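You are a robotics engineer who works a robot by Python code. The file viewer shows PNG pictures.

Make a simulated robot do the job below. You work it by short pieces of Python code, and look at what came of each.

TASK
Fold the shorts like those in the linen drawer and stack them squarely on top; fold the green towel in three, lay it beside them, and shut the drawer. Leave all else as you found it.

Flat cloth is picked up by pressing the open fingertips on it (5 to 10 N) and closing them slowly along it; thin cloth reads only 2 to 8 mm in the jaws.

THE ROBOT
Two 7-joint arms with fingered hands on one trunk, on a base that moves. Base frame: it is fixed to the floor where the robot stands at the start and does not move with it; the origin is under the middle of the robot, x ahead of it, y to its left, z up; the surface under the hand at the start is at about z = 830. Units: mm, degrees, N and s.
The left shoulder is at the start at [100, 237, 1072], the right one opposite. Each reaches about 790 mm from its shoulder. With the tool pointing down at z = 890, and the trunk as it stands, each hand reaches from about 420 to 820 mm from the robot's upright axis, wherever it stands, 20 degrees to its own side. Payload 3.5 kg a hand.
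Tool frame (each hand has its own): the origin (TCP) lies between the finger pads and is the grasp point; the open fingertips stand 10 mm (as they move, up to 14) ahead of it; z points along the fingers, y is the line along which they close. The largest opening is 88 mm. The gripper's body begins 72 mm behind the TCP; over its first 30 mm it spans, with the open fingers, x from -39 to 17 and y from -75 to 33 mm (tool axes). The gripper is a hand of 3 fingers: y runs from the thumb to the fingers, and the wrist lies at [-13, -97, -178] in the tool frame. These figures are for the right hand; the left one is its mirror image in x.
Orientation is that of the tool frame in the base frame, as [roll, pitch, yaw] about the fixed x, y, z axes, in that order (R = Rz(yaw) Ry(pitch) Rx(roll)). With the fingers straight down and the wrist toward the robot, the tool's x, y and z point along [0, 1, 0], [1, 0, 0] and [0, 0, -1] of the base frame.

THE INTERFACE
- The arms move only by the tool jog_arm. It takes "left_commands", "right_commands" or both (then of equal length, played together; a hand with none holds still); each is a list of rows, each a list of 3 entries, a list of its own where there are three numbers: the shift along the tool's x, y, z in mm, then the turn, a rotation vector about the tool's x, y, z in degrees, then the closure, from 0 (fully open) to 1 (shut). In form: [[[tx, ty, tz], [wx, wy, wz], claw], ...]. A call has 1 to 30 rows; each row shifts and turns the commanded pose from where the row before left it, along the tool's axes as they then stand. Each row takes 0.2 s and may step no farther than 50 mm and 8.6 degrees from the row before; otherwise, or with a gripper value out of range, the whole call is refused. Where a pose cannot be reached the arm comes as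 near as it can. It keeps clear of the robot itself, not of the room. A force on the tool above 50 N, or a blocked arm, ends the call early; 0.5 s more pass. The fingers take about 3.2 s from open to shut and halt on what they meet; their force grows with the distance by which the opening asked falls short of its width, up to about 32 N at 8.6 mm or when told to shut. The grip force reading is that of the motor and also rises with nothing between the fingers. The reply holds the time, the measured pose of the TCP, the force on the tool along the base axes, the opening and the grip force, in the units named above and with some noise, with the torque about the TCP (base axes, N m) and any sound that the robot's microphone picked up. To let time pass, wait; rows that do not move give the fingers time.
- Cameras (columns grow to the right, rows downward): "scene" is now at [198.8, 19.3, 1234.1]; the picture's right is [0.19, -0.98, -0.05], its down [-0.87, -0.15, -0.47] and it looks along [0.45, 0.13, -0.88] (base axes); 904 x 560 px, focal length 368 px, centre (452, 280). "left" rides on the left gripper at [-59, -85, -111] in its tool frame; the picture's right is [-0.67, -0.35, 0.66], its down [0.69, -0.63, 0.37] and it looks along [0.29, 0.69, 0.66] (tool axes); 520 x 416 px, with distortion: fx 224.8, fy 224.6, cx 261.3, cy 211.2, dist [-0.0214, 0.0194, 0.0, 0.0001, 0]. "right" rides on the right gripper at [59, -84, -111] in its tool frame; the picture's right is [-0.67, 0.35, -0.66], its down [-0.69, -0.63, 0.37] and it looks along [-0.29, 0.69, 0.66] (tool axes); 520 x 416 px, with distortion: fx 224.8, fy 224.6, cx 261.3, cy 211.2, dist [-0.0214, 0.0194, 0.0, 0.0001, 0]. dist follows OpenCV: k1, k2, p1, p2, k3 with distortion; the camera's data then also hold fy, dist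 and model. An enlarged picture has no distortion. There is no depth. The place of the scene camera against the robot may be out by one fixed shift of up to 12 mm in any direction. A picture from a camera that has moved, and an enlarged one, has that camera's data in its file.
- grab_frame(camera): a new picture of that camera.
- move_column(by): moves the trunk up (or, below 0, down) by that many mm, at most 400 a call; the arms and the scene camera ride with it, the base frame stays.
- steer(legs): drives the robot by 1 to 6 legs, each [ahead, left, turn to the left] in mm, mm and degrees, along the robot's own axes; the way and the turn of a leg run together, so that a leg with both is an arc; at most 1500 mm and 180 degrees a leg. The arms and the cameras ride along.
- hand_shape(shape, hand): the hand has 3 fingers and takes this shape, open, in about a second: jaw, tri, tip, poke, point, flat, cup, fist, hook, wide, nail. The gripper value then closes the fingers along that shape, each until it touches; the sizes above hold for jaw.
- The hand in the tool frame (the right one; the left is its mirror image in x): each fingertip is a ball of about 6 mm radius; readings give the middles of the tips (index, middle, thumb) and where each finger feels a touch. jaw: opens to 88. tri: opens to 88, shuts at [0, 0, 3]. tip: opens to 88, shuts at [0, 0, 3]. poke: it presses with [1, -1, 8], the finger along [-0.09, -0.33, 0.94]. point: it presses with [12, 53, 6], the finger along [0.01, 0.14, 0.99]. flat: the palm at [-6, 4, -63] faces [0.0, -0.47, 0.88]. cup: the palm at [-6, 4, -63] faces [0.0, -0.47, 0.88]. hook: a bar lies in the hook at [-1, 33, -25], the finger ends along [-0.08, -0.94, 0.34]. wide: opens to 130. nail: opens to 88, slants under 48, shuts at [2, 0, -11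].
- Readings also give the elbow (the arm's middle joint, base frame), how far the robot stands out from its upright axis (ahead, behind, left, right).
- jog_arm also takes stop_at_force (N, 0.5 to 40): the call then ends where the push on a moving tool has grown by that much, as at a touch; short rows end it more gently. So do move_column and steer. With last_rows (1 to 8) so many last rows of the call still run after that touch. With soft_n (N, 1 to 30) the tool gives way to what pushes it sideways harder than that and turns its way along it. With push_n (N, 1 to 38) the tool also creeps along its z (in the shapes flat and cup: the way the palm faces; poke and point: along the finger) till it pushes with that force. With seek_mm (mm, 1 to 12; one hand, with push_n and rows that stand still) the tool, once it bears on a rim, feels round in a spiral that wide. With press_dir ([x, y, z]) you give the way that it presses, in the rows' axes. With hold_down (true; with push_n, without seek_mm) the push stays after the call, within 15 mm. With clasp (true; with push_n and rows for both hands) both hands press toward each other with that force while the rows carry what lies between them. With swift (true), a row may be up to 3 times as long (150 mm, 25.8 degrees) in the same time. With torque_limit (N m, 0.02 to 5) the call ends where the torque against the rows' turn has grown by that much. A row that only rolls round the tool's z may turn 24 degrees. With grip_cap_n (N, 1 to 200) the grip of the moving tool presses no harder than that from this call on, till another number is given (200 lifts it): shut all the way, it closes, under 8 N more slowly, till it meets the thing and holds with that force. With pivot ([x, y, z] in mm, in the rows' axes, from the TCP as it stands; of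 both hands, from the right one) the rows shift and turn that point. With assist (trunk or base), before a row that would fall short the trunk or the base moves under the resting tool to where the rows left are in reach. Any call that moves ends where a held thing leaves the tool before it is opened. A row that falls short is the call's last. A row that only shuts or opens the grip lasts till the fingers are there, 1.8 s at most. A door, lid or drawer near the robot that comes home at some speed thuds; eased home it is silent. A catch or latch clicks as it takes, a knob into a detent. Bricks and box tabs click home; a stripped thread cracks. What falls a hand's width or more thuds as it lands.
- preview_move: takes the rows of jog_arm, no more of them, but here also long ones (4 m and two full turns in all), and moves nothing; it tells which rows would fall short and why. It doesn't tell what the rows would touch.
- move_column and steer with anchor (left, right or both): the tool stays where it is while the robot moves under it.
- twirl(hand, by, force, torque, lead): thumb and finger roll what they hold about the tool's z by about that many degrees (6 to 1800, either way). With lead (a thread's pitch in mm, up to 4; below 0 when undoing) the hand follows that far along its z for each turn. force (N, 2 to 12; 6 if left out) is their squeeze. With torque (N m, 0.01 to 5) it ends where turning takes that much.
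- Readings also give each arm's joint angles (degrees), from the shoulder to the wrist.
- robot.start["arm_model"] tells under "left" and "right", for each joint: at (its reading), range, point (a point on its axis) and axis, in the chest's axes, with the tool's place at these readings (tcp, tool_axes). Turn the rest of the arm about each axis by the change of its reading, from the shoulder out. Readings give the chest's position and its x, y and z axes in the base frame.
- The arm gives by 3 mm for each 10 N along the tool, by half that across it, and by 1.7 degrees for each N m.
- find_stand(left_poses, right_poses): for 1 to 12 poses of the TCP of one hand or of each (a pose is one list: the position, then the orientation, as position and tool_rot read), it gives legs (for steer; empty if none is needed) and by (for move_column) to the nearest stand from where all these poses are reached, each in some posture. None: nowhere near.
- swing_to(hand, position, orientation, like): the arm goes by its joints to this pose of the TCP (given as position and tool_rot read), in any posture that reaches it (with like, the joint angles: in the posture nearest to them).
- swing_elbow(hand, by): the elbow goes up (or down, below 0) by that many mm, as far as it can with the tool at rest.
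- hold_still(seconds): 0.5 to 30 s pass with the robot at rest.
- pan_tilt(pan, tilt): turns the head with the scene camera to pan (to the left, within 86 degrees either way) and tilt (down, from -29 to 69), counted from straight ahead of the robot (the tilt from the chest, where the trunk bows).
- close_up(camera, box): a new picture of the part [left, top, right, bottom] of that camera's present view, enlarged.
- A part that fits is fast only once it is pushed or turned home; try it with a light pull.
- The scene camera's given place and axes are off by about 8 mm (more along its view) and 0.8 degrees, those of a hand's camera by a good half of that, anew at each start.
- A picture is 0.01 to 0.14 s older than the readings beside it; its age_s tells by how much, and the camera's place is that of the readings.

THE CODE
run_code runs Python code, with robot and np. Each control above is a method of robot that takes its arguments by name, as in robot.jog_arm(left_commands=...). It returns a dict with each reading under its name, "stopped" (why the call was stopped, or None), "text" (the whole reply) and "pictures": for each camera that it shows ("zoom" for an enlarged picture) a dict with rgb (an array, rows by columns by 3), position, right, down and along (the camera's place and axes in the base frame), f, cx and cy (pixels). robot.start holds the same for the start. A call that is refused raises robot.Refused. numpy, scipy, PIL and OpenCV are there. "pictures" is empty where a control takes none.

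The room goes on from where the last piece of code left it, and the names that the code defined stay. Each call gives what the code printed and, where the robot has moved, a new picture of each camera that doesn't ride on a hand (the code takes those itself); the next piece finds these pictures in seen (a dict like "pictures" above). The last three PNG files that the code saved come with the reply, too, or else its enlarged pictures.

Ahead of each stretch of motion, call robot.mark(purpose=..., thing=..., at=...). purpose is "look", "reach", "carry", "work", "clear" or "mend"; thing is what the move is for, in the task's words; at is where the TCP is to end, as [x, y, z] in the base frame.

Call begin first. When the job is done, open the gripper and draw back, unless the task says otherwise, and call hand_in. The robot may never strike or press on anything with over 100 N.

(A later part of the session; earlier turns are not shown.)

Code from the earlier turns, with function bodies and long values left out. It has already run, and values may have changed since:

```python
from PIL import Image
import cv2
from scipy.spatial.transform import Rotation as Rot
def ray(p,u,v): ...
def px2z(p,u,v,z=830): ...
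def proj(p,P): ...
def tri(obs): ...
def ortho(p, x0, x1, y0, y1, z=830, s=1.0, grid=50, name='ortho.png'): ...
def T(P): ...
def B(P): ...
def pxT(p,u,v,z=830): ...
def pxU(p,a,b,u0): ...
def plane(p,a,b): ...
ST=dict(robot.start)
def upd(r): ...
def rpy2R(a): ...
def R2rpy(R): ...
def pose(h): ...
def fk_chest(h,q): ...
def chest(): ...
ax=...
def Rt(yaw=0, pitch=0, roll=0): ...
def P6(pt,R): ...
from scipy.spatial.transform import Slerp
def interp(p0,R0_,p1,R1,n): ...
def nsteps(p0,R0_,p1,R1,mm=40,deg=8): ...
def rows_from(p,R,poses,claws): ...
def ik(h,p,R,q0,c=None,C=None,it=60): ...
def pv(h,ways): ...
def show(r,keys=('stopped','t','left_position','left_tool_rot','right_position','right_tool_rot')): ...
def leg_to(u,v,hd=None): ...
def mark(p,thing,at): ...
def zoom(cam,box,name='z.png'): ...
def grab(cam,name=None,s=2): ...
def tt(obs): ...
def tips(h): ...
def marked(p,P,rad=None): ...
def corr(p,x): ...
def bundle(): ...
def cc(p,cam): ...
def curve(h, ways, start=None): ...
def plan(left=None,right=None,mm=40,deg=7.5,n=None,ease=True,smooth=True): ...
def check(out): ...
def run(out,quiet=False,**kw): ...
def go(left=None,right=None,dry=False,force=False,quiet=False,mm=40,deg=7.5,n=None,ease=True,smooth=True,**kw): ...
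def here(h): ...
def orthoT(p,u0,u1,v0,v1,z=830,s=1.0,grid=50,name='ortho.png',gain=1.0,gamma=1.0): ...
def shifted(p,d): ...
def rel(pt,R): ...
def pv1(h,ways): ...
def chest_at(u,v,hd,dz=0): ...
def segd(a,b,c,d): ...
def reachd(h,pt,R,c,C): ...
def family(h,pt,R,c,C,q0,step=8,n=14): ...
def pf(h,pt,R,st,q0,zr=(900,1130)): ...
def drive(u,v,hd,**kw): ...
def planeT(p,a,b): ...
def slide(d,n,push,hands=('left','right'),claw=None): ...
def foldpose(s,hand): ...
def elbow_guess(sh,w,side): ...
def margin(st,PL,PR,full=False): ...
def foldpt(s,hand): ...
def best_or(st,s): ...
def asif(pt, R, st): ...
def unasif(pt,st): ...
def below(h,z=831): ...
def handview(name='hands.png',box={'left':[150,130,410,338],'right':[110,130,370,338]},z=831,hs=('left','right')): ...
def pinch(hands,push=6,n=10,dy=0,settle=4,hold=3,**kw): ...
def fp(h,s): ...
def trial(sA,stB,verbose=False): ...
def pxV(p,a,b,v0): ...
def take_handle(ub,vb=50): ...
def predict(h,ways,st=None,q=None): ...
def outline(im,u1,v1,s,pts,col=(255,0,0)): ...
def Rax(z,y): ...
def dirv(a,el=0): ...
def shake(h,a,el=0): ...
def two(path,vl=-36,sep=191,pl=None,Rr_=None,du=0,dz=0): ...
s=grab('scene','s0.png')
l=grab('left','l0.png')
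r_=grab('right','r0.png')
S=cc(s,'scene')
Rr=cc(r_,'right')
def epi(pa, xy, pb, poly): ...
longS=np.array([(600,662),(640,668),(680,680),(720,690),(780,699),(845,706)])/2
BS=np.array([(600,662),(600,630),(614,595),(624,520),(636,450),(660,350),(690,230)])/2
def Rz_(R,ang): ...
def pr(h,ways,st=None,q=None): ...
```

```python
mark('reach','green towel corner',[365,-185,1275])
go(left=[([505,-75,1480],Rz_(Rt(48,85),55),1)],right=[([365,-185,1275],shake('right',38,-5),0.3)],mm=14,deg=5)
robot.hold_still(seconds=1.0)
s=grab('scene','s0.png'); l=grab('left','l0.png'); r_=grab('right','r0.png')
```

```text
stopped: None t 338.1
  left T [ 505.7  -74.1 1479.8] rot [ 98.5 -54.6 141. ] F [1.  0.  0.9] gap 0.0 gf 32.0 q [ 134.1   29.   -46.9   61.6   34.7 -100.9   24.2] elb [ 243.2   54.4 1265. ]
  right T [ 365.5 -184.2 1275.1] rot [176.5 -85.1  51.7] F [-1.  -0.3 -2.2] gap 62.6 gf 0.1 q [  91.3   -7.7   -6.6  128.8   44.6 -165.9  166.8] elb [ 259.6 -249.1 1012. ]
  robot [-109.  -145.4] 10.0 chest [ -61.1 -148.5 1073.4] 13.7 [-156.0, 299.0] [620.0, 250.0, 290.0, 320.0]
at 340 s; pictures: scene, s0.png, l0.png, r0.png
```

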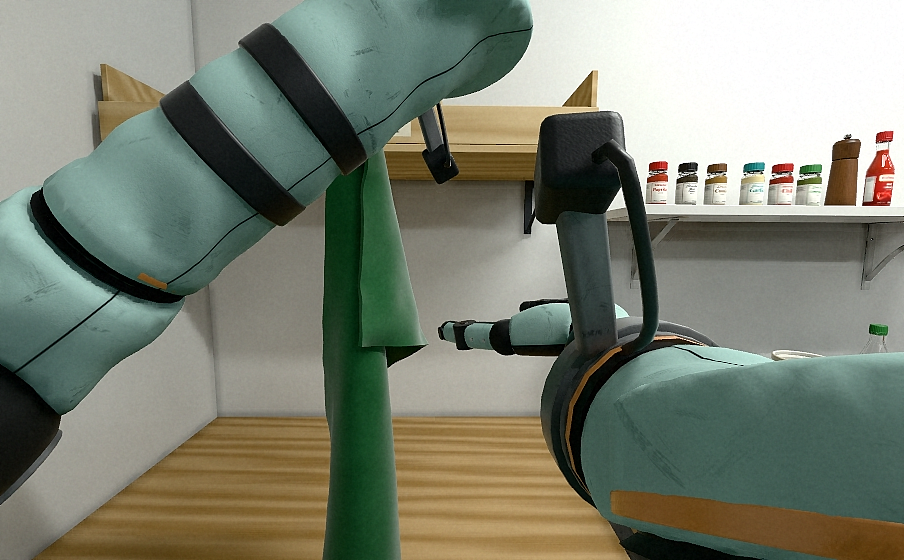

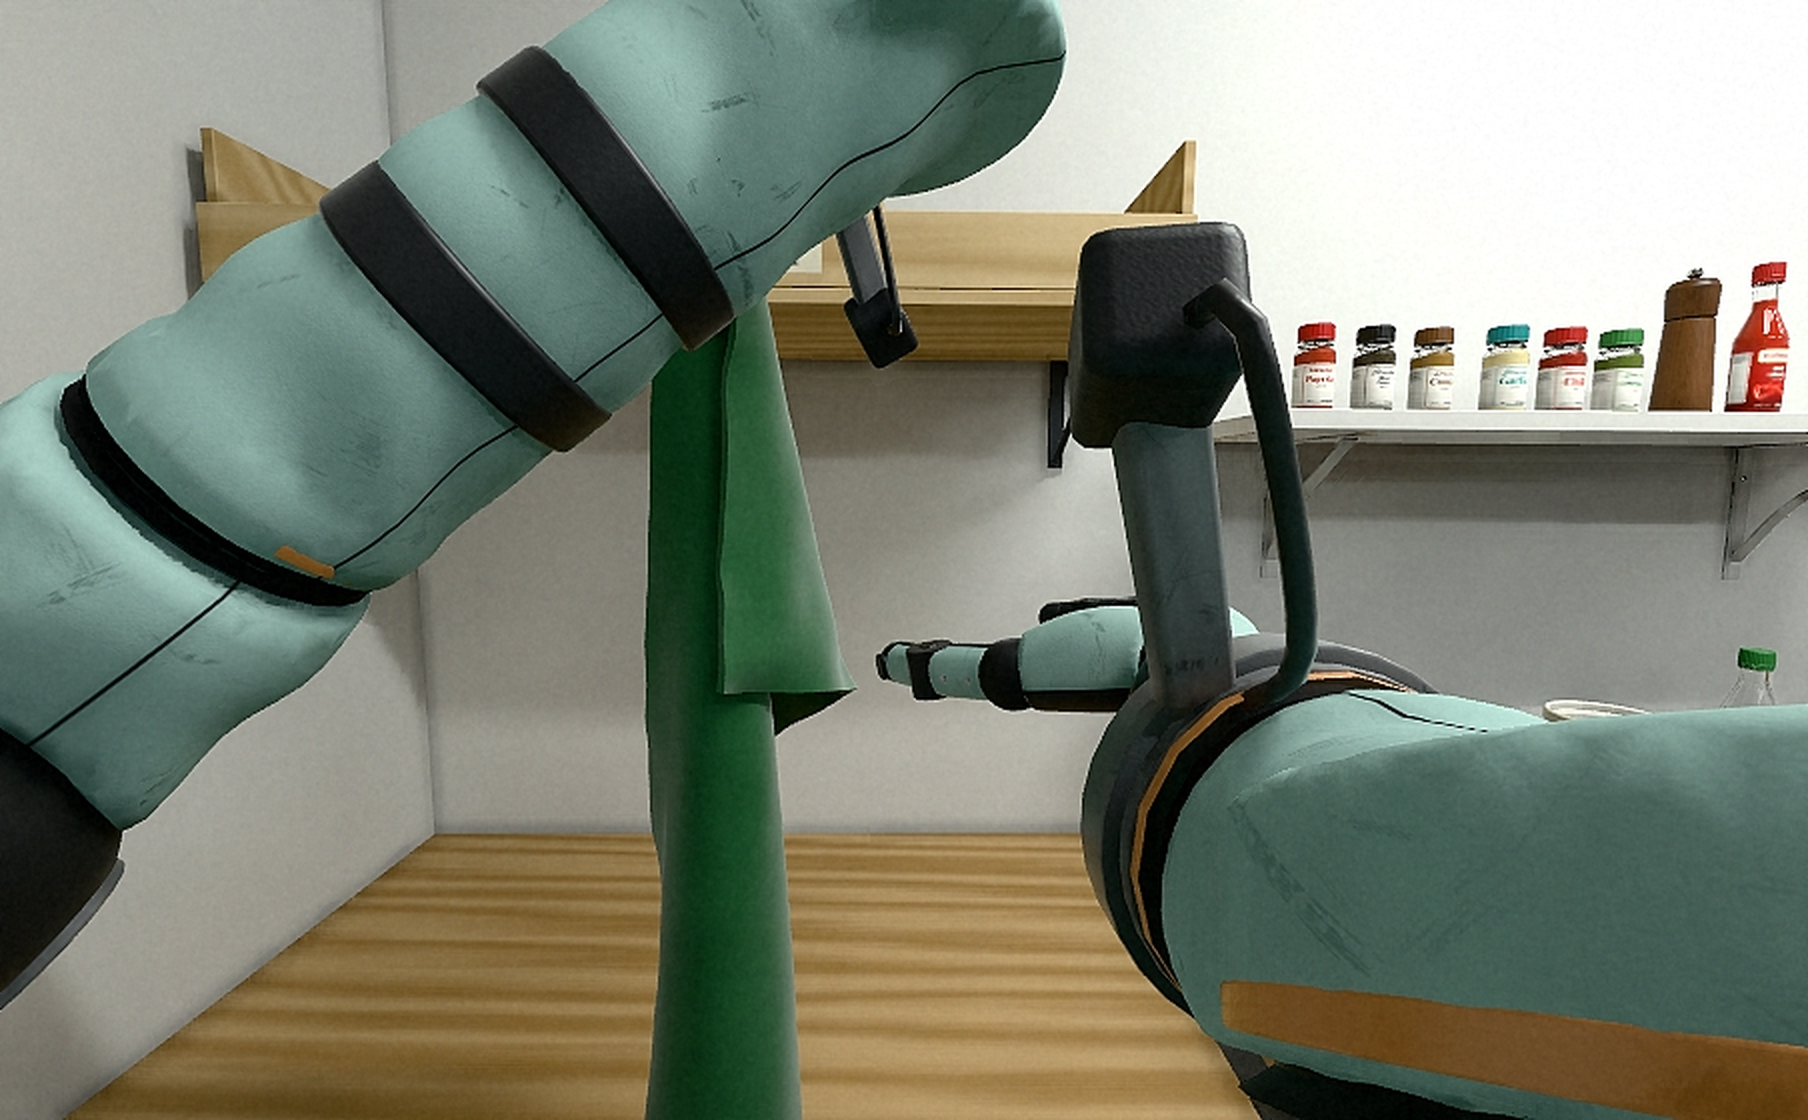

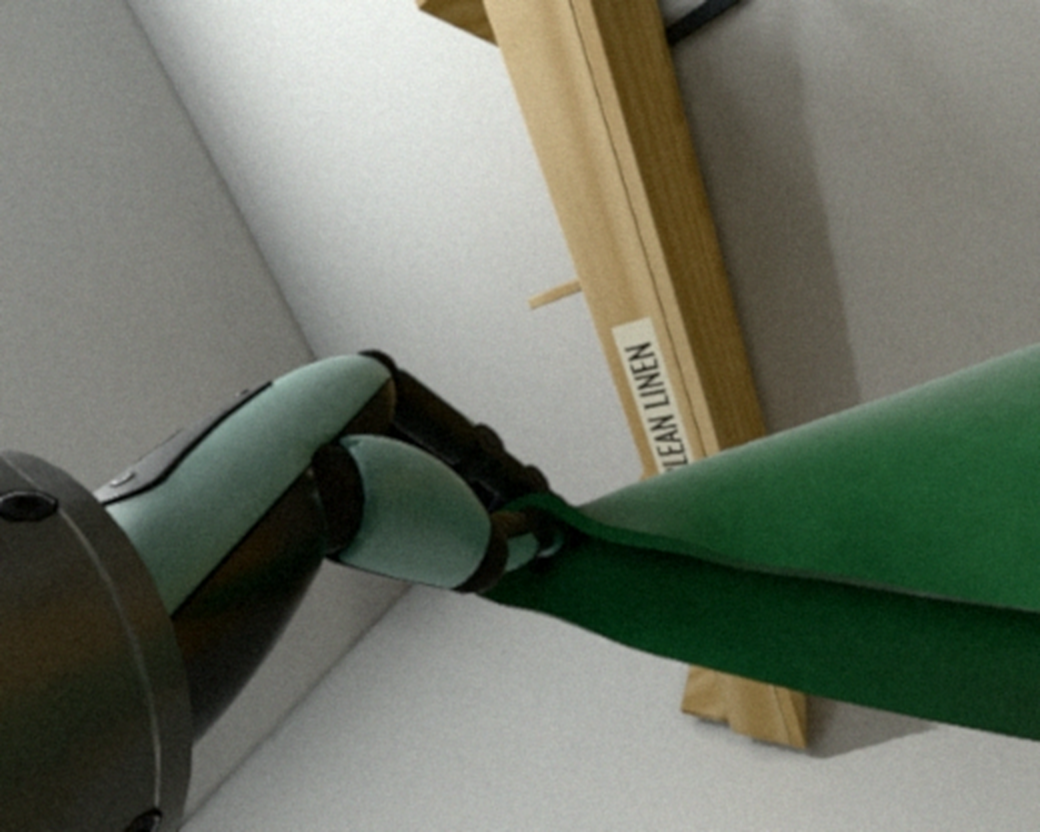

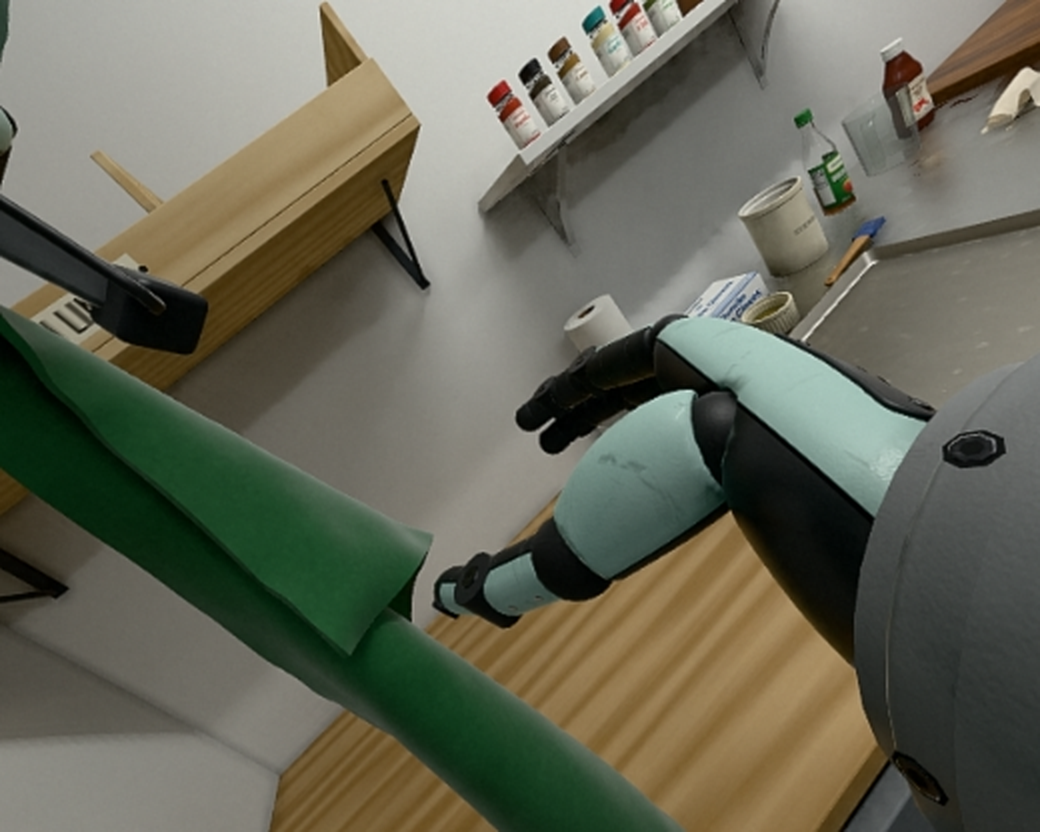

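```python
S=cc(s,'scene');Rr=cc(r_,'right');Ll=cc(l,'left')
zs=cc(zoom('scene',[300,280,460,390],'z1.png'),'scene');zr=cc(zoom('right',[100,240,250,360],'z2.png'),'right')
c=tt([(S,722/2,693/2),(Rr,350/2,654/2)])
c2=tt([(S,856/2,689/2),(Rr,432/2,535/2)])
print(T(S['position']),T(Rr['position']))
```

```text
[ 451.2  -74.2 1235.6] [2.6 2.6]
[ 549.7 -128.6 1209.9] [1.7 1.7]
[ 126.6 -152.8 1334.5] [ 227.4 -183.  1340.5]
at 340 s; pictures: z1.png, z2.png
```

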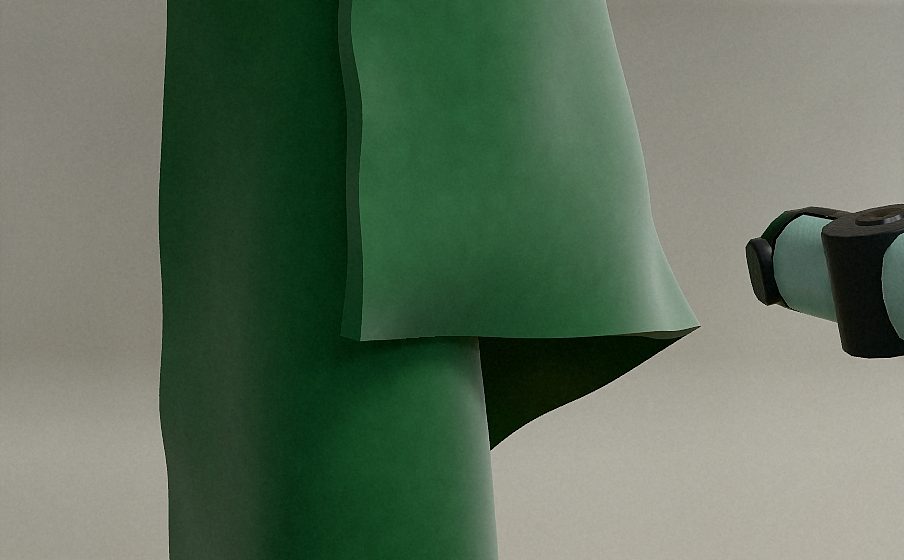

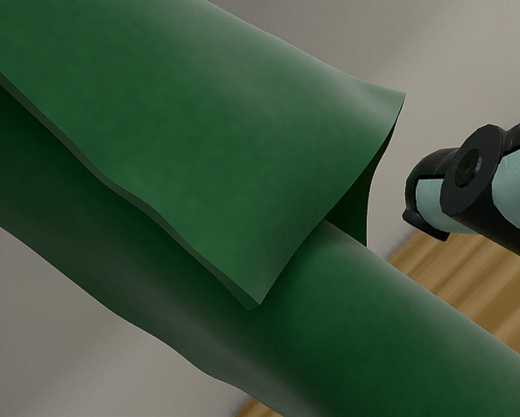

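```python
c=tt([(zs,361,340),(zr,260,304)]);c1=tt([(zs,342,335),(zr,252,309)]);c2=tt([(zs,699,326),(zr,405,94)])
# B edge seen by the left camera
BL=np.array([(680,553),(760,570),(850,585),(950,600),(1035,611)])/2
for xy in [(360,120),(352,30)]: print(epi(zs,xy,Ll,BL))
BS=np.array([(722,693),(722,600),(721,520),(724,430),(729,350),(735,325)])/2
for xy in BL: print(xy,epi(Ll,xy,S,BS))
for xy in [(157,213),(110,180),(50,122),(0,74)]: print(xy,epi(zr,xy,S,BS))
print(here('left'))
for pt in ([470,-85,1260],):
  for a in (20,10,0):
        q,e,pts=pr('right',[([400,-95,1262],shake('right',a+8,0)),(pt,shake('right',a,0))])
        print(pt,a,q.round(),round(e,1),T(pts[3]).round())
```

```text
[ 447.4  -75.9 1236.7] [2.2 2.2]
[ 449.6  -72.3 1236.6] [2.6 2.6]
[ 547.5 -129.7 1210.8] [2.2 2.2]
(np.float64(100.66843437075033), array([ 483.7,  -64.4, 1322.2]), array([517.5, 305.5]))
(np.float64(83.18466653529975), array([ 499. ,  -56.2, 1328.2]), array([517.5, 305.5]))
[340.  276.5] (np.float64(20.79443459162416), array([ 480.3,  -78.6, 1415.1]), array([367.5, 162.5]))
[380. 285.] (np.float64(5.361456738068696), array([ 483.8,  -74.5, 1408.7]), array([367.5, 162.5]))
[425.  292.5] (np.float64(0.040004546723403346), array([ 482.2,  -72.4, 1396.5]), array([365.1, 172.5]))
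[475. 300.] (np.float64(0.01078592389931394), array([ 480.9,  -71.2, 1383.4]), array([363.8, 186.5]))
[517.5 305.5] (np.float64(0.1634931621895755), array([ 480.3,  -70.7, 1374.4]), array([363.2, 196. ]))
(157, 213) (np.float64(0.03778686737101461), array([ 475. ,  -67.6, 1267.8]), array([361. , 308.7]))
(110, 180) (np.float64(0.004932038233349892), array([ 472.4,  -68.5, 1285.8]), array([360.9, 290.5]))
(50, 122) (np.float64(0.26125776685545227), array([ 485.7,  -65.4, 1308.1]), array([360.6, 266.1]))
(0, 74) (np.float64(0.16190146766041008), array([ 493. ,  -64.5, 1327.8]), array([361. , 245.5]))
[ 505.7  -74.1 1479.8]
[470, -85, 1260] 20 [  95.   -8.  -22.   89.    3. -128.  171.] 0.2 [ 257. -238. 1027.]
[470, -85, 1260] 10 [  97.  -15.  -17.   80.  -13. -128.  171.] 0.2 [ 236. -205. 1031.]
[470, -85, 1260] 0 [ 101.  -22.   -7.   68.  -31. -125.  171.] 14.3 [ 215. -177. 1044.]
at 340 s; pictures: none, as the robot has not moved
```

```python
def segd(P,a,b):
    t=np.clip((P-a)@(b-a)/((b-a)@(b-a)),0,1);return np.linalg.norm(P-a-t*(b-a))
q,e,pts=pr('left',[(here('left'),pose('left')[1])]);LP=np.array([T(p) for p in pts]);print(LP.round())
for a in (12,22):
  for ro in (0,-25,25,-40):
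    R=Rz_(shake('right',a,0),ro)
    for pt in ([405,-92,1256],[485,-80,1256]):
        cam=np.array(pt)+T(R@[59,-84,-111])
        print(a,ro,pt,'y',T(R[:,1]).round(2),'cam',cam.round(),'d',round(segd(cam,LP[3],LP[5])))
    go(right=[([405,-92,1256],R,0.3),([485,-80,1256],R,0.3)],dry=True,mm=20)
```

```text
[[ -27.   24. 1066.]
 [  -5.   81. 1093.]
 [  72.   81. 1141.]
 [ 244.   54. 1263.]
 [ 286.   -3. 1328.]
 [ 320. -150. 1450.]
 [ 371. -135. 1465.]]
12 0 [405, -92, 1256] y [ 0.2 -1.   0. ] cam [ 279.  -33. 1315.] d 22
12 0 [485, -80, 1256] y [ 0.2 -1.   0. ] cam [ 359.  -21. 1315.] d 88
12 rows: right hand would fall short: row 5, 6, 7, 9, 10, 11, 12 (row 5: the arm would meet the robot's body; short by 7.0 mm and 2.0 degrees; the last pose is in reach with the trunk moved by 50.0 mm; with assist the robot looks for a place from which the rows are in reach)
12 -25 [405, -92, 1256] y [ 0.2 -0.9  0.4] cam [ 275.  -16. 1274.] d 42
12 -25 [485, -80, 1256] y [ 0.2 -0.9  0.4] cam [ 355.   -4. 1274.] d 99
12 rows: right hand would fall short: row 7, 8, 9, 10, 11, 12 (row 7: the arm would meet the other arm; short by 11.0 mm and 4.0 degrees; another posture of the arm reaches the last pose; with assist the robot looks for a place from which the rows are in reach)
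12 25 [405, -92, 1256] y [ 0.2 -0.9 -0.4] cam [ 286.  -65. 1345.] d 20
12 25 [485, -80, 1256] y [ 0.2 -0.9 -0.4] cam [ 366.  -53. 1345.] d 83
12 rows: right hand would fall short: row 3, 4, 5, 6, 7 (row 3: the arm would meet the robot's body; short by 15.0 mm and 5.0 degrees; the last pose is in reach with the trunk moved by 50.0 mm; with assist the robot looks for a place from which the rows are in reach)
12 -40 [405, -92, 1256] y [ 0.2 -0.8  0.6] cam [ 275.  -15. 1247.] d 62
12 -40 [485, -80, 1256] y [ 0.2 -0.8  0.6] cam [ 355.   -3. 1247.] d 111
13 rows: right hand would fall short: row 8, 9, 10, 11, 12, 13 (row 8: the arm would meet the other arm; short by 11.0 mm and 5.0 degrees; another posture of the arm reaches the last pose; with assist the robot looks for a place from which the rows are in reach)
22 0 [405, -92, 1256] y [ 0.4 -0.9  0. ] cam [ 271.  -56. 1315.] d 36
22 0 [485, -80, 1256] y [ 0.4 -0.9  0. ] cam [ 351.  -44. 1315.] d 79
12 rows: right hand would fall short: row 8, 9, 10, 11, 12 (row 8: the arm would meet the other arm; short by 15.0 mm and 0.0 degrees; the last pose is in reach with the trunk moved by 50.0 mm; with assist the robot looks for a place from which the rows are in reach)
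22 -25 [405, -92, 1256] y [ 0.3 -0.8  0.4] cam [ 264.  -40. 1274.] d 55
22 -25 [485, -80, 1256] y [ 0.3 -0.8  0.4] cam [ 344.  -28. 1274.] d 92
12 rows: right hand would fall short: row 9, 10, 11 (row 9: the arm would meet the other arm; short by 15.0 mm and 0.0 degrees; another posture of the arm reaches the last pose; with assist the robot looks for a place from which the rows are in reach)
22 25 [405, -92, 1256] y [ 0.3 -0.8 -0.4] cam [ 283.  -86. 1345.] d 34
22 25 [485, -80, 1256] y [ 0.3 -0.8 -0.4] cam [ 363.  -74. 1345.] d 79
12 rows: right hand would fall short: row 3, 4, 5, 6, 7 (row 3: the arm would meet the robot's body; short by 12.0 mm and 3.0 degrees; the last pose is in reach with the trunk moved by 50.0 mm; with assist the robot looks for a place from which the rows are in reach)
22 -40 [405, -92, 1256] y [ 0.3 -0.7  0.6] cam [ 264.  -39. 1247.] d 74
22 -40 [485, -80, 1256] y [ 0.3 -0.7  0.6] cam [ 344.  -27. 1247.] d 106
13 rows: every row is in reach
at 340 s; pictures: scene
```

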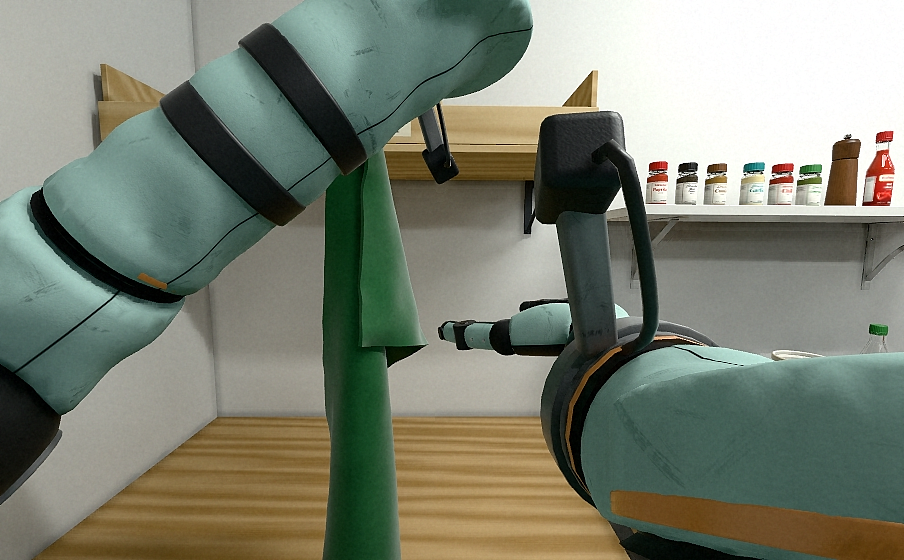

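```python
RG=Rz_(shake('right',22,5),-38)
go(right=[([418,-100,1252],RG,0.3)],mm=16,deg=5)
s=grab('scene'); r_=grab('right','r0.png');S2=cc(s,'scene');R2=cc(r_,'right')
zr2=cc(zoom('right',[170,150,330,278],'z2.png'),'right');print(T(R2['position']))
```

```text
stopped: None t 342.1
  left T [ 506.2  -74.5 1480. ] rot [ 98.5 -54.7 141.1] F [ 1.5 -1.   0.3] gap 0.0 gf 31.7 q [ 134.1   28.9  -46.9   61.5   34.7 -100.8   24.2] elb [ 243.2   54.4 1265. ]
  right T [ 418.1 -101.1 1251.6] rot [ 82.  -51.7 128.2] F [-2.4 -1.3 -4. ] gap 62.6 gf 0.0 q [  90.1   13.1  -44.3  112.1   -0.2 -122.7  150.2] elb [ 289.6 -337.7 1018. ]
  robot [-109.  -145.4] 10.0 chest [ -60.9 -148.7 1073.5] 13.7 [-156.0, 299.0] [620.0, 250.0, 290.0, 300.0]
[ 275.8  -47.3 1232.2]
at 342 s; pictures: scene, r0.png, z2.png
```

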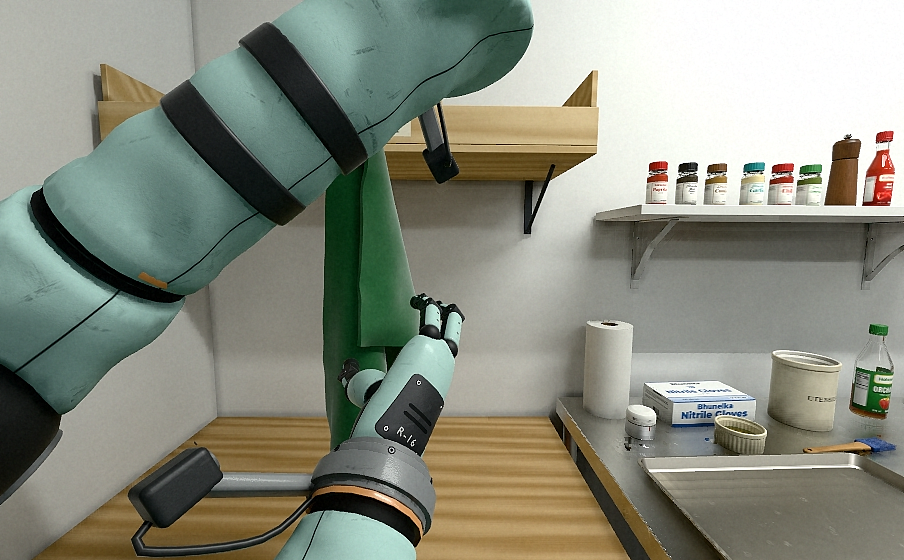

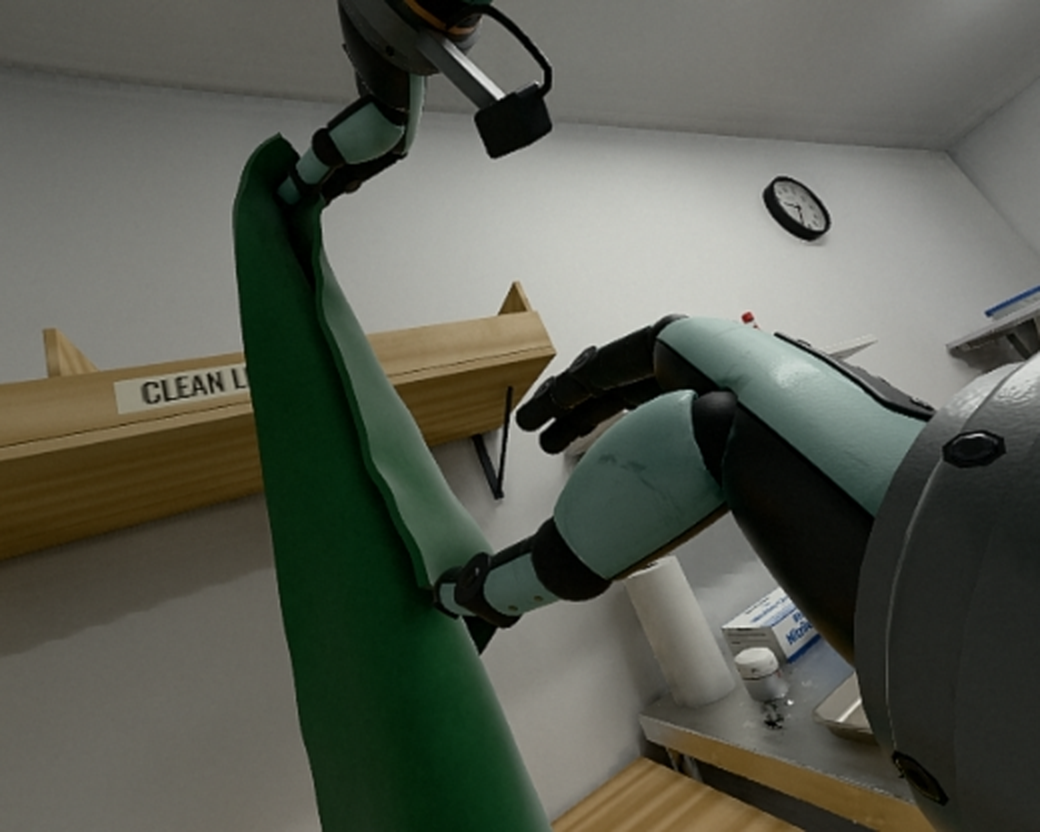

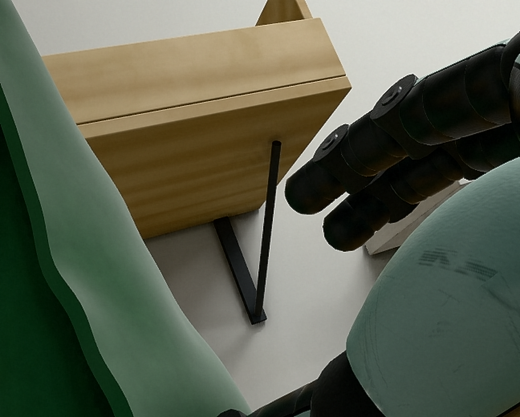

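```python
zr3=cc(zoom('right',[150,230,280,334],'z2.png'),'right')
c=tt([(zs,361,340),(zr,260,304),(R2,430/2,588/2)]);c1=tt([(zs,342,335),(zr,252,309),(R2,419/2,588/2)])
BS=np.array([(722,693),(722,600),(721,520),(724,430),(729,350),(735,325)])/2
for xy in [(415,548),(393,505),(371,465),(356,405),(325,315)]: print(xy,epi(R2,np.array(xy)/2,S,BS))
# tangent rays to the main fold at z~1200 and 1250 (plan view)
import matplotlib;matplotlib.use('Agg');import matplotlib.pyplot as plt
def sil(p,poly,z0,u0=500):
    poly=np.array(poly,float);best=None
    for i in range(len(poly)-1):
        for t in np.linspace(0,1,50):
            q=poly[i]*(1-t)+poly[i+1]*t;X=pxU(p,*q,u0)
            if best is None or abs(X[2]-z0)<best[0]: best=(abs(X[2]-z0),X)
    return T(p['position']),best[1],best[0]
fig,ax=plt.subplots(figsize=(9,9))
for p,poly,col in [(S,np.array([(650,400),(645,700),(660,860)])/2,'r'),(S,np.array([(770,695),(775,740),(785,860)])/2,'r'),
   (Rr,np.array([(100,540),(200,608),(270,663),(340,705),(420,770)])/2,'g'),(Rr,np.array([(390,608),(480,672),(600,770)])/2,'g'),
   (R2,np.array([(255,420),(275,560),(295,690),(315,800)])/2,'b'),(R2,np.array([(463,618),(480,655),(520,760)])/2,'b')]:
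    o,X,e=sil(p,poly,1215);d=(X-o)*1.4;ax.plot([-o[1],-o[1]-d[1]],[o[0],o[0]+d[0]],col);print(X.round(),round(e))
ax.plot([-c[1],-c2[1]],[c[0],c2[0]],'k-o');ax.set_aspect('equal');ax.set_xlim(-20,170);ax.set_ylim(400,620);ax.grid();fig.savefig('plan.png')
```

```text
[ 452.6  -74.2 1234.2] [2.8 1.8 1. ]
[ 453.2  -71.  1235.1] [2.8 2.5 0.3]
(415, 548) (np.float64(0.0729793200869926), array([ 449.1,  -73.4, 1248.5]), array([361. , 335.5]))
(393, 505) (np.float64(0.09830504338659203), array([ 458. ,  -71.7, 1268.1]), array([361. , 311.8]))
(371, 465) (np.float64(0.04855708383299536), array([ 468.5,  -69.5, 1289.5]), array([360.8, 287.1]))
(356, 405) (np.float64(0.12923685871440066), array([ 465. ,  -70.6, 1316.5]), array([360.6, 258.5]))
(325, 315) (np.float64(0.09335209139261857), array([ 479.5,  -70.8, 1374.4]), array([363.2, 196. ]))
Traceback (most recent call last):
  File "code121", line 6, in <module>
    import matplotlib;matplotlib.use('Agg');import matplotlib.pyplot as plt
    ^^^^^^^^^^^^^^^^^
ModuleNotFoundError: No module named 'matplotlib'
at 342 s; pictures: z2.png
```

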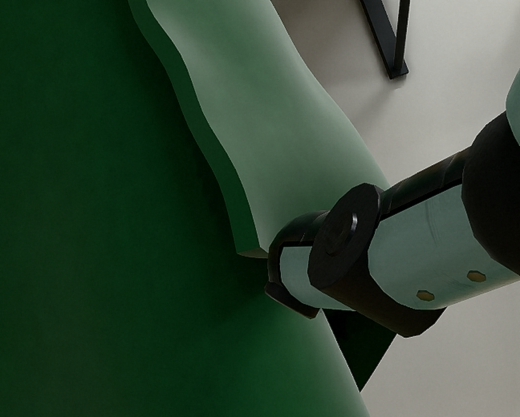

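```python
def sil(p,poly,z0,u0=500):
    poly=np.array(poly,float);best=None
    for i in range(len(poly)-1):
        for t in np.linspace(0,1,50):
            q=poly[i]*(1-t)+poly[i+1]*t;X=pxU(p,*q,u0)
            if best is None or abs(X[2]-z0)<best[0]: best=(abs(X[2]-z0),X)
    return T(p['position']),best[1],best[0]
im=np.full((880,880,3),255,np.uint8)
P2=lambda X:(int((30-X[1])*4),int((620-X[0])*4))
for u in range(400,621,20): cv2.line(im,P2([u,30]),P2([u,-190]),(220,220,220));cv2.putText(im,str(u),P2([u,30]),0,.4,(0,0,0))
for v in range(-180,31,20): cv2.line(im,P2([400,v]),P2([620,v]),(220,220,220));cv2.putText(im,str(v),P2([402,v]),0,.4,(0,0,0))
for p,poly,col in [(S,np.array([(650,400),(645,700),(660,860)])/2,(255,0,0)),(S,np.array([(770,695),(775,740),(785,860)])/2,(255,0,0)),
   (Rr,np.array([(100,540),(200,608),(270,663),(340,705),(420,770)])/2,(0,160,0)),(Rr,np.array([(390,608),(480,672),(600,770)])/2,(0,160,0)),
   (R2,np.array([(255,420),(275,560),(295,690),(315,800)])/2,(0,0,255)),(R2,np.array([(463,618),(480,655),(520,760)])/2,(0,0,255))]:
    o,X,e=sil(p,poly,1215);cv2.line(im,P2(o),P2(o+(X-o)*1.6),col,1);print(X.round(),round(e))
cv2.line(im,P2(c),P2(c2),(0,0,0),3);Image.fromarray(im).save('plan.png')
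```

```text
[ 500.  -21. 1216.] 1
[ 500.  -86. 1215.] 0
[ 500.  -24. 1215.] 0
[ 500.  -88. 1213.] 2
[ 500.  -20. 1215.] 0
[ 500.  -92. 1215.] 0
at 342 s; pictures: plan.png
```

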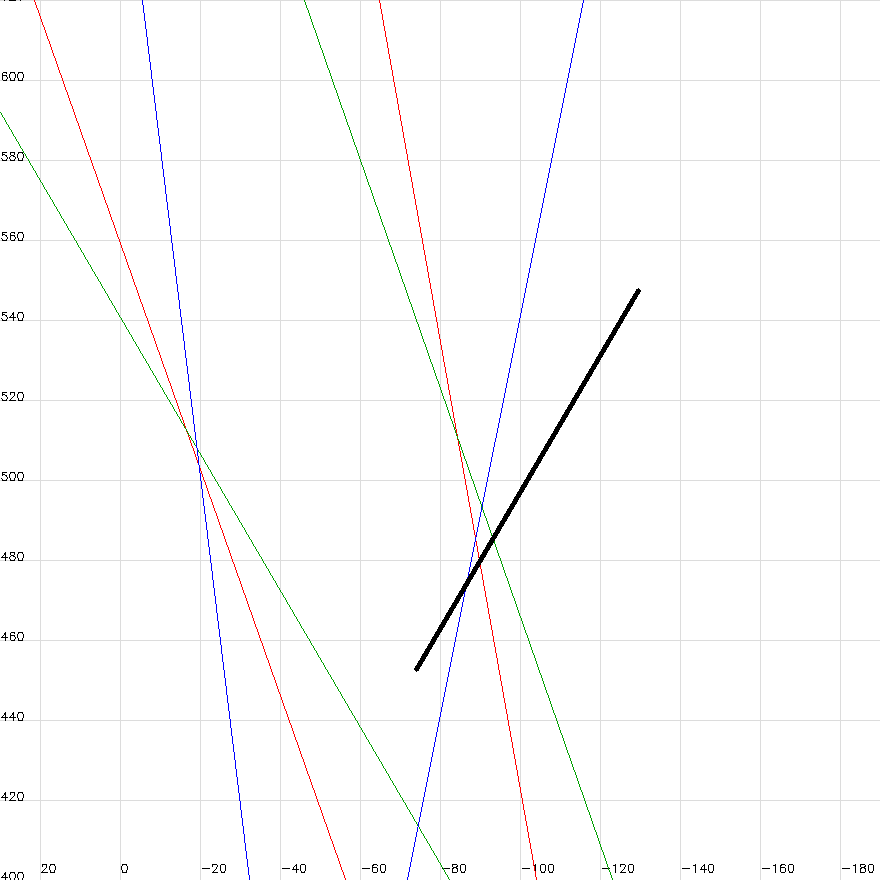

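```python
mark('reach','green towel corner',[473,-83,1259])
go(right=[([440,-83,1257],RG,0.42),([473,-83,1259],RG,0.42)],mm=12,deg=5)
r_=grab('right');za=zoom('right',[150,180,330,324],'z1.png');zb=zoom('scene',[300,270,500,420],'z2.png')
```

```text
stopped: None t 344.1
  left T [ 505.8  -74.4 1480.2] rot [ 98.5 -54.6 141. ] F [ 1.5 -0.9  0.3] gap 0.0 gf 31.4 q [ 134.1   28.9  -46.9   61.6   34.7 -100.8   24.2] elb [ 243.2   54.4 1265. ]
  right T [ 472.6  -82.9 1259.1] rot [ 82.1 -51.8 128.3] F [-2.4 -1.2 -3.4] gap 50.6 gf 0.0 q [  93.2   13.   -43.9   99.    -3.8 -110.9  151.4] elb [ 291.4 -332.9 1034. ]
  robot [-109.  -145.4] 10.0 chest [ -60.9 -148.6 1073.5] 13.7 [-156.0, 299.0] [620.0, 250.0, 290.0, 300.0]
at 346 s; pictures: scene, z1.png, z2.png
```

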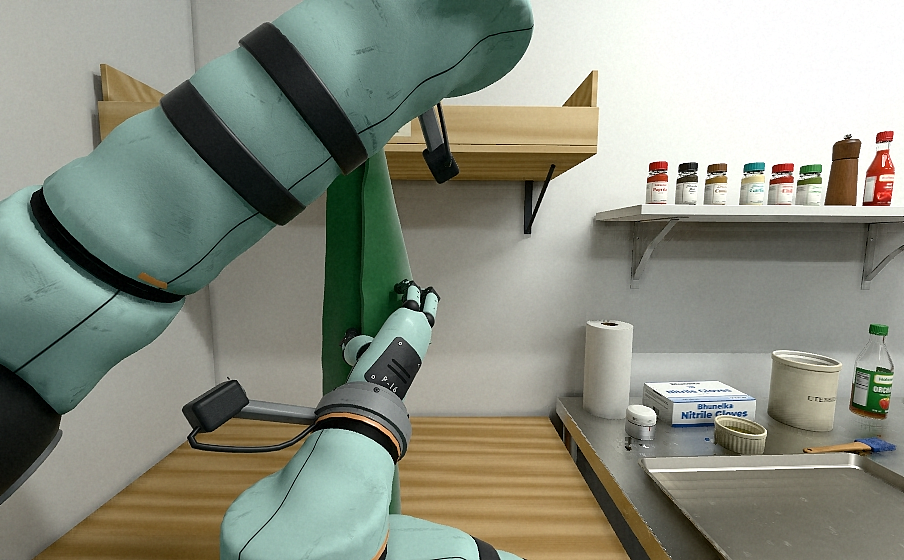

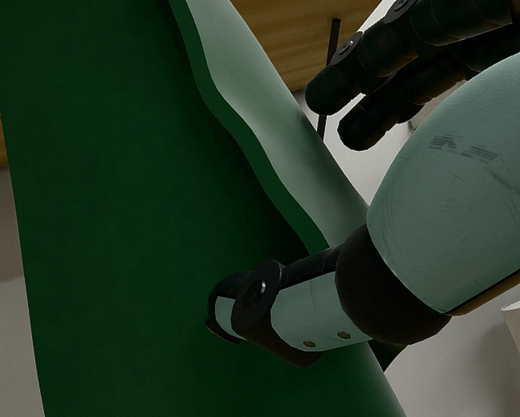

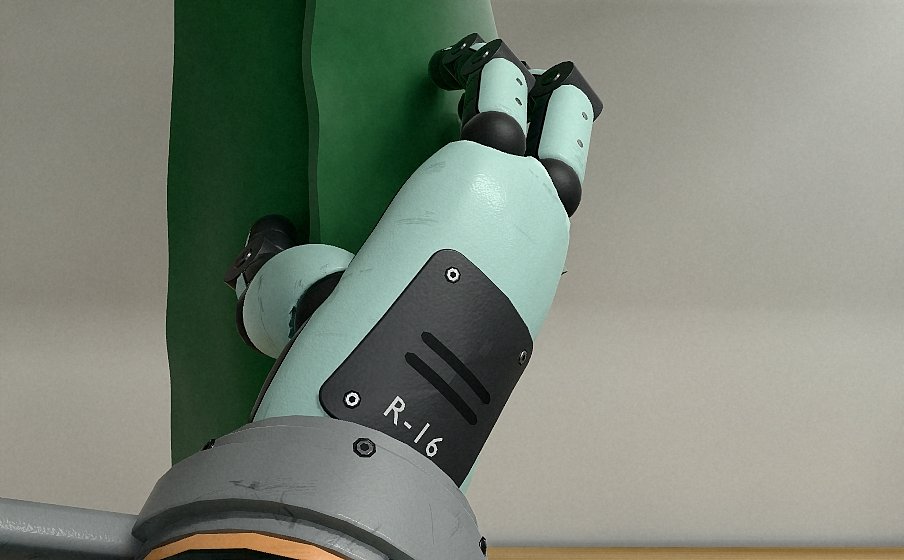

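```python
mark('work','green towel corner',[475,-82,1259])
run({'right_commands':[[[0,0,0.5],[0,0,0],c_] for c_ in np.linspace(0.5,1,6).tolist()]+[[[0,0,0],[0,0,0],1.0]]*5})
print(ST['right_fingertips'],ST.get('right_touch'))
r_=grab('right');za=zoom('right',[150,180,330,324],'z1.png');zb=zoom('scene',[300,270,500,420],'z2.png')
```

```text
stopped: None t 349.4
  left T [ 505.9  -74.4 1480.1] rot [ 98.5 -54.7 141. ] F [ 1.4 -0.8  0. ] gap 0.0 gf 32.3 q [ 134.1   28.9  -46.9   61.6   34.7 -100.8   24.2] elb [ 243.2   54.4 1265. ]
  right T [ 475.2  -81.3 1259.4] rot [ 82.1 -51.7 128.1] F [-3.6 -1.3 -3.6] gap 1.9 gf 31.6 q [  93.5   12.9  -44.    98.2   -4.  -110.4  151.5] elb [ 291.6 -331.9 1035. ]
  robot [-109.  -145.4] 10.0 chest [ -60.8 -148.6 1073.5] 13.7 [-156.0, 299.0] [620.0, 250.0, 290.0, 300.0]
  >> left_mean force: [1.59, -0.6, 0.03]
  >> right_mean force: [-3.31, -1.9, -3.57]
[[5.2, 7.7, 3.2], [-9.2, 4.8, 1.8], [3.7, -1.6, 0.1]] None
at 351 s; pictures: scene, z1.png, z2.png
```

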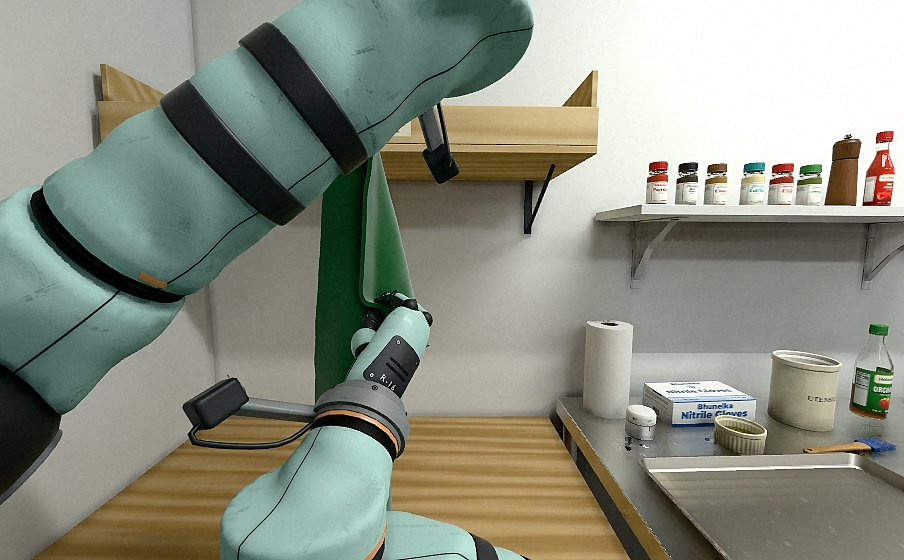

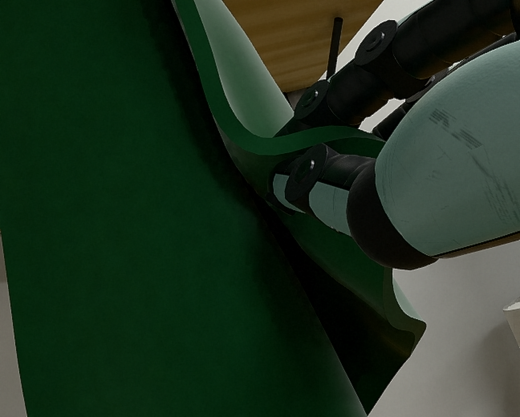

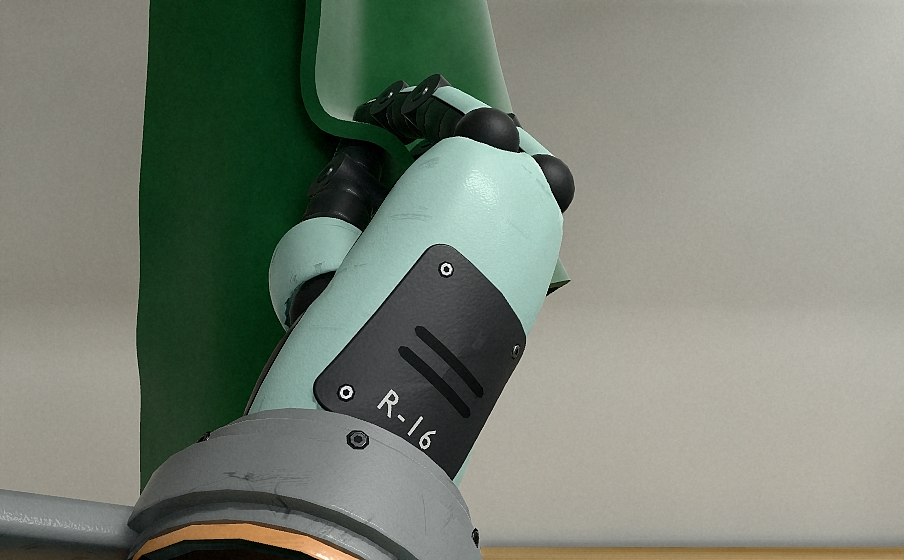

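```python
RL0=pose('left')[1]
def sl(Ra,Rb,t): return Slerp([0,1],Rot.from_matrix([Ra,Rb]))(t).as_matrix()
RLf=Rt(-8,68);RRf=Rt(8,68)
WL=[([475,-62,1465],sl(RL0,RLf,.33),1),([425,-57,1432],sl(RL0,RLf,.67),1),([372,-57,1405],RLf,1)]
WR=[([460,-160,1280],sl(RG,RRf,.33),1),([420,-235,1328],sl(RG,RRf,.67),1),([372,-275,1405],RRf,1)]
predict('left',WL);predict('right',WR)
out,poses=plan(WL,WR,20,6)
print([round(np.linalg.norm(a[0]-b[0])) for a,b in zip(poses['left'],poses['right'])])
go(WL,WR,mm=20,deg=6,dry=True)
```

```text
left [ 475  -62 1465] [ 126.   34.  -34.   78.   41. -108.   39.] 0.0 elb [ 261.   91. 1238.] wr [ 277. -103. 1451.]
   left [ 425  -57 1432] [ 116.   33.  -19.   99.   49. -120.   57.] 0.0 elb [ 281.  108. 1191.] wr [ 222.  -56. 1420.]
   left [ 372  -57 1405] [ 108.   28.   -7.  116.   55. -130.   75.] 0.0 elb [ 294.   97. 1146.] wr [ 175.  -16. 1382.]
   right [ 460 -160 1280] [  92.   30.  -39.  115.   13. -109.  130.] 0.0 elb [ 296. -423. 1058.] wr [ 271. -180. 1210.]
   right [ 420 -235 1328] [  97.   46.  -28.  125.   41. -110.  108.] 0.0 elb [ 276. -496. 1111.] wr [ 226. -270. 1280.]
   right [ 372 -275 1405] [ 111.   55.  -21.  118.   68. -114.   88.] 0.0 elb [ 246. -518. 1191.] wr [ 175. -315. 1382.]
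[222, 219, 216, 213, 211, 210, 208, 207, 206, 206, 206, 207, 208, 210, 212, 215, 217, 218]
18 rows: every row is in reach
at 353 s; pictures: scene
```

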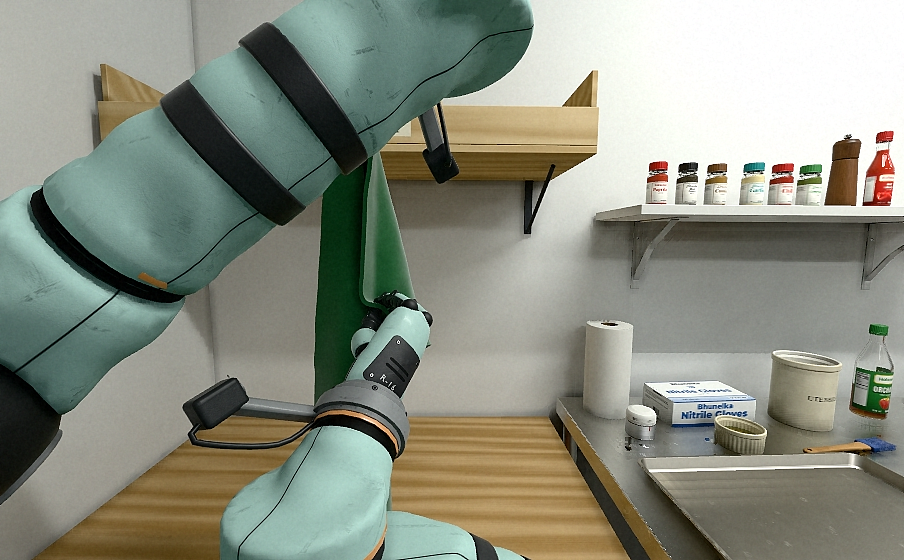

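```python
RLf=Rt(-4,68);RRf=Rt(4,68)
WL=[([475,-62,1465],sl(RL0,RLf,.33),1),([425,-57,1432],sl(RL0,RLf,.67),1),([372,-57,1405],RLf,1)]
WR=[([460,-160,1280],sl(RG,RRf,.33),1),([420,-235,1328],sl(RG,RRf,.67),1),([372,-275,1405],RRf,1)]
mark('carry','green towel',[372,-57,1405])
go(WL,WR,mm=20,deg=6)
r=robot.pan_tilt(pan=0,tilt=22);upd(r)
s=grab('scene','s0.png'); l=grab('left'); r_=grab('right')
Image.fromarray(np.hstack([l['rgb'],r_['rgb']])).resize((1820,728),Image.LANCZOS).save('h.png')
```

```text
stopped: None t 357.6
  left T [ 371.4  -58.6 1405.1] rot [112.1   0.   96.3] F [ 3.  -0.3  1.3] gap 0.0 gf 31.9 q [ 109.6   24.3   -7.4  115.7   52.1 -135.9   75.8] elb [ 292.9   77.1 1151. ]
  right T [ 372.2 -276.3 1404.5] rot [112.   -0.3 104. ] F [-1.7  0.3 -5.6] gap 0.0 gf 32.0 q [ 112.1   51.5  -20.8  118.4   68.2 -123.2   90.7] elb [ 253.7 -499.9 1194. ]
  robot [-109.  -145.4] 10.0 chest [ -61.7 -149.2 1074.1] 13.6 [-156.0, 299.0] [490.0, 250.0, 300.0, 420.0]
at 362 s; pictures: scene, s0.png, h.png
```

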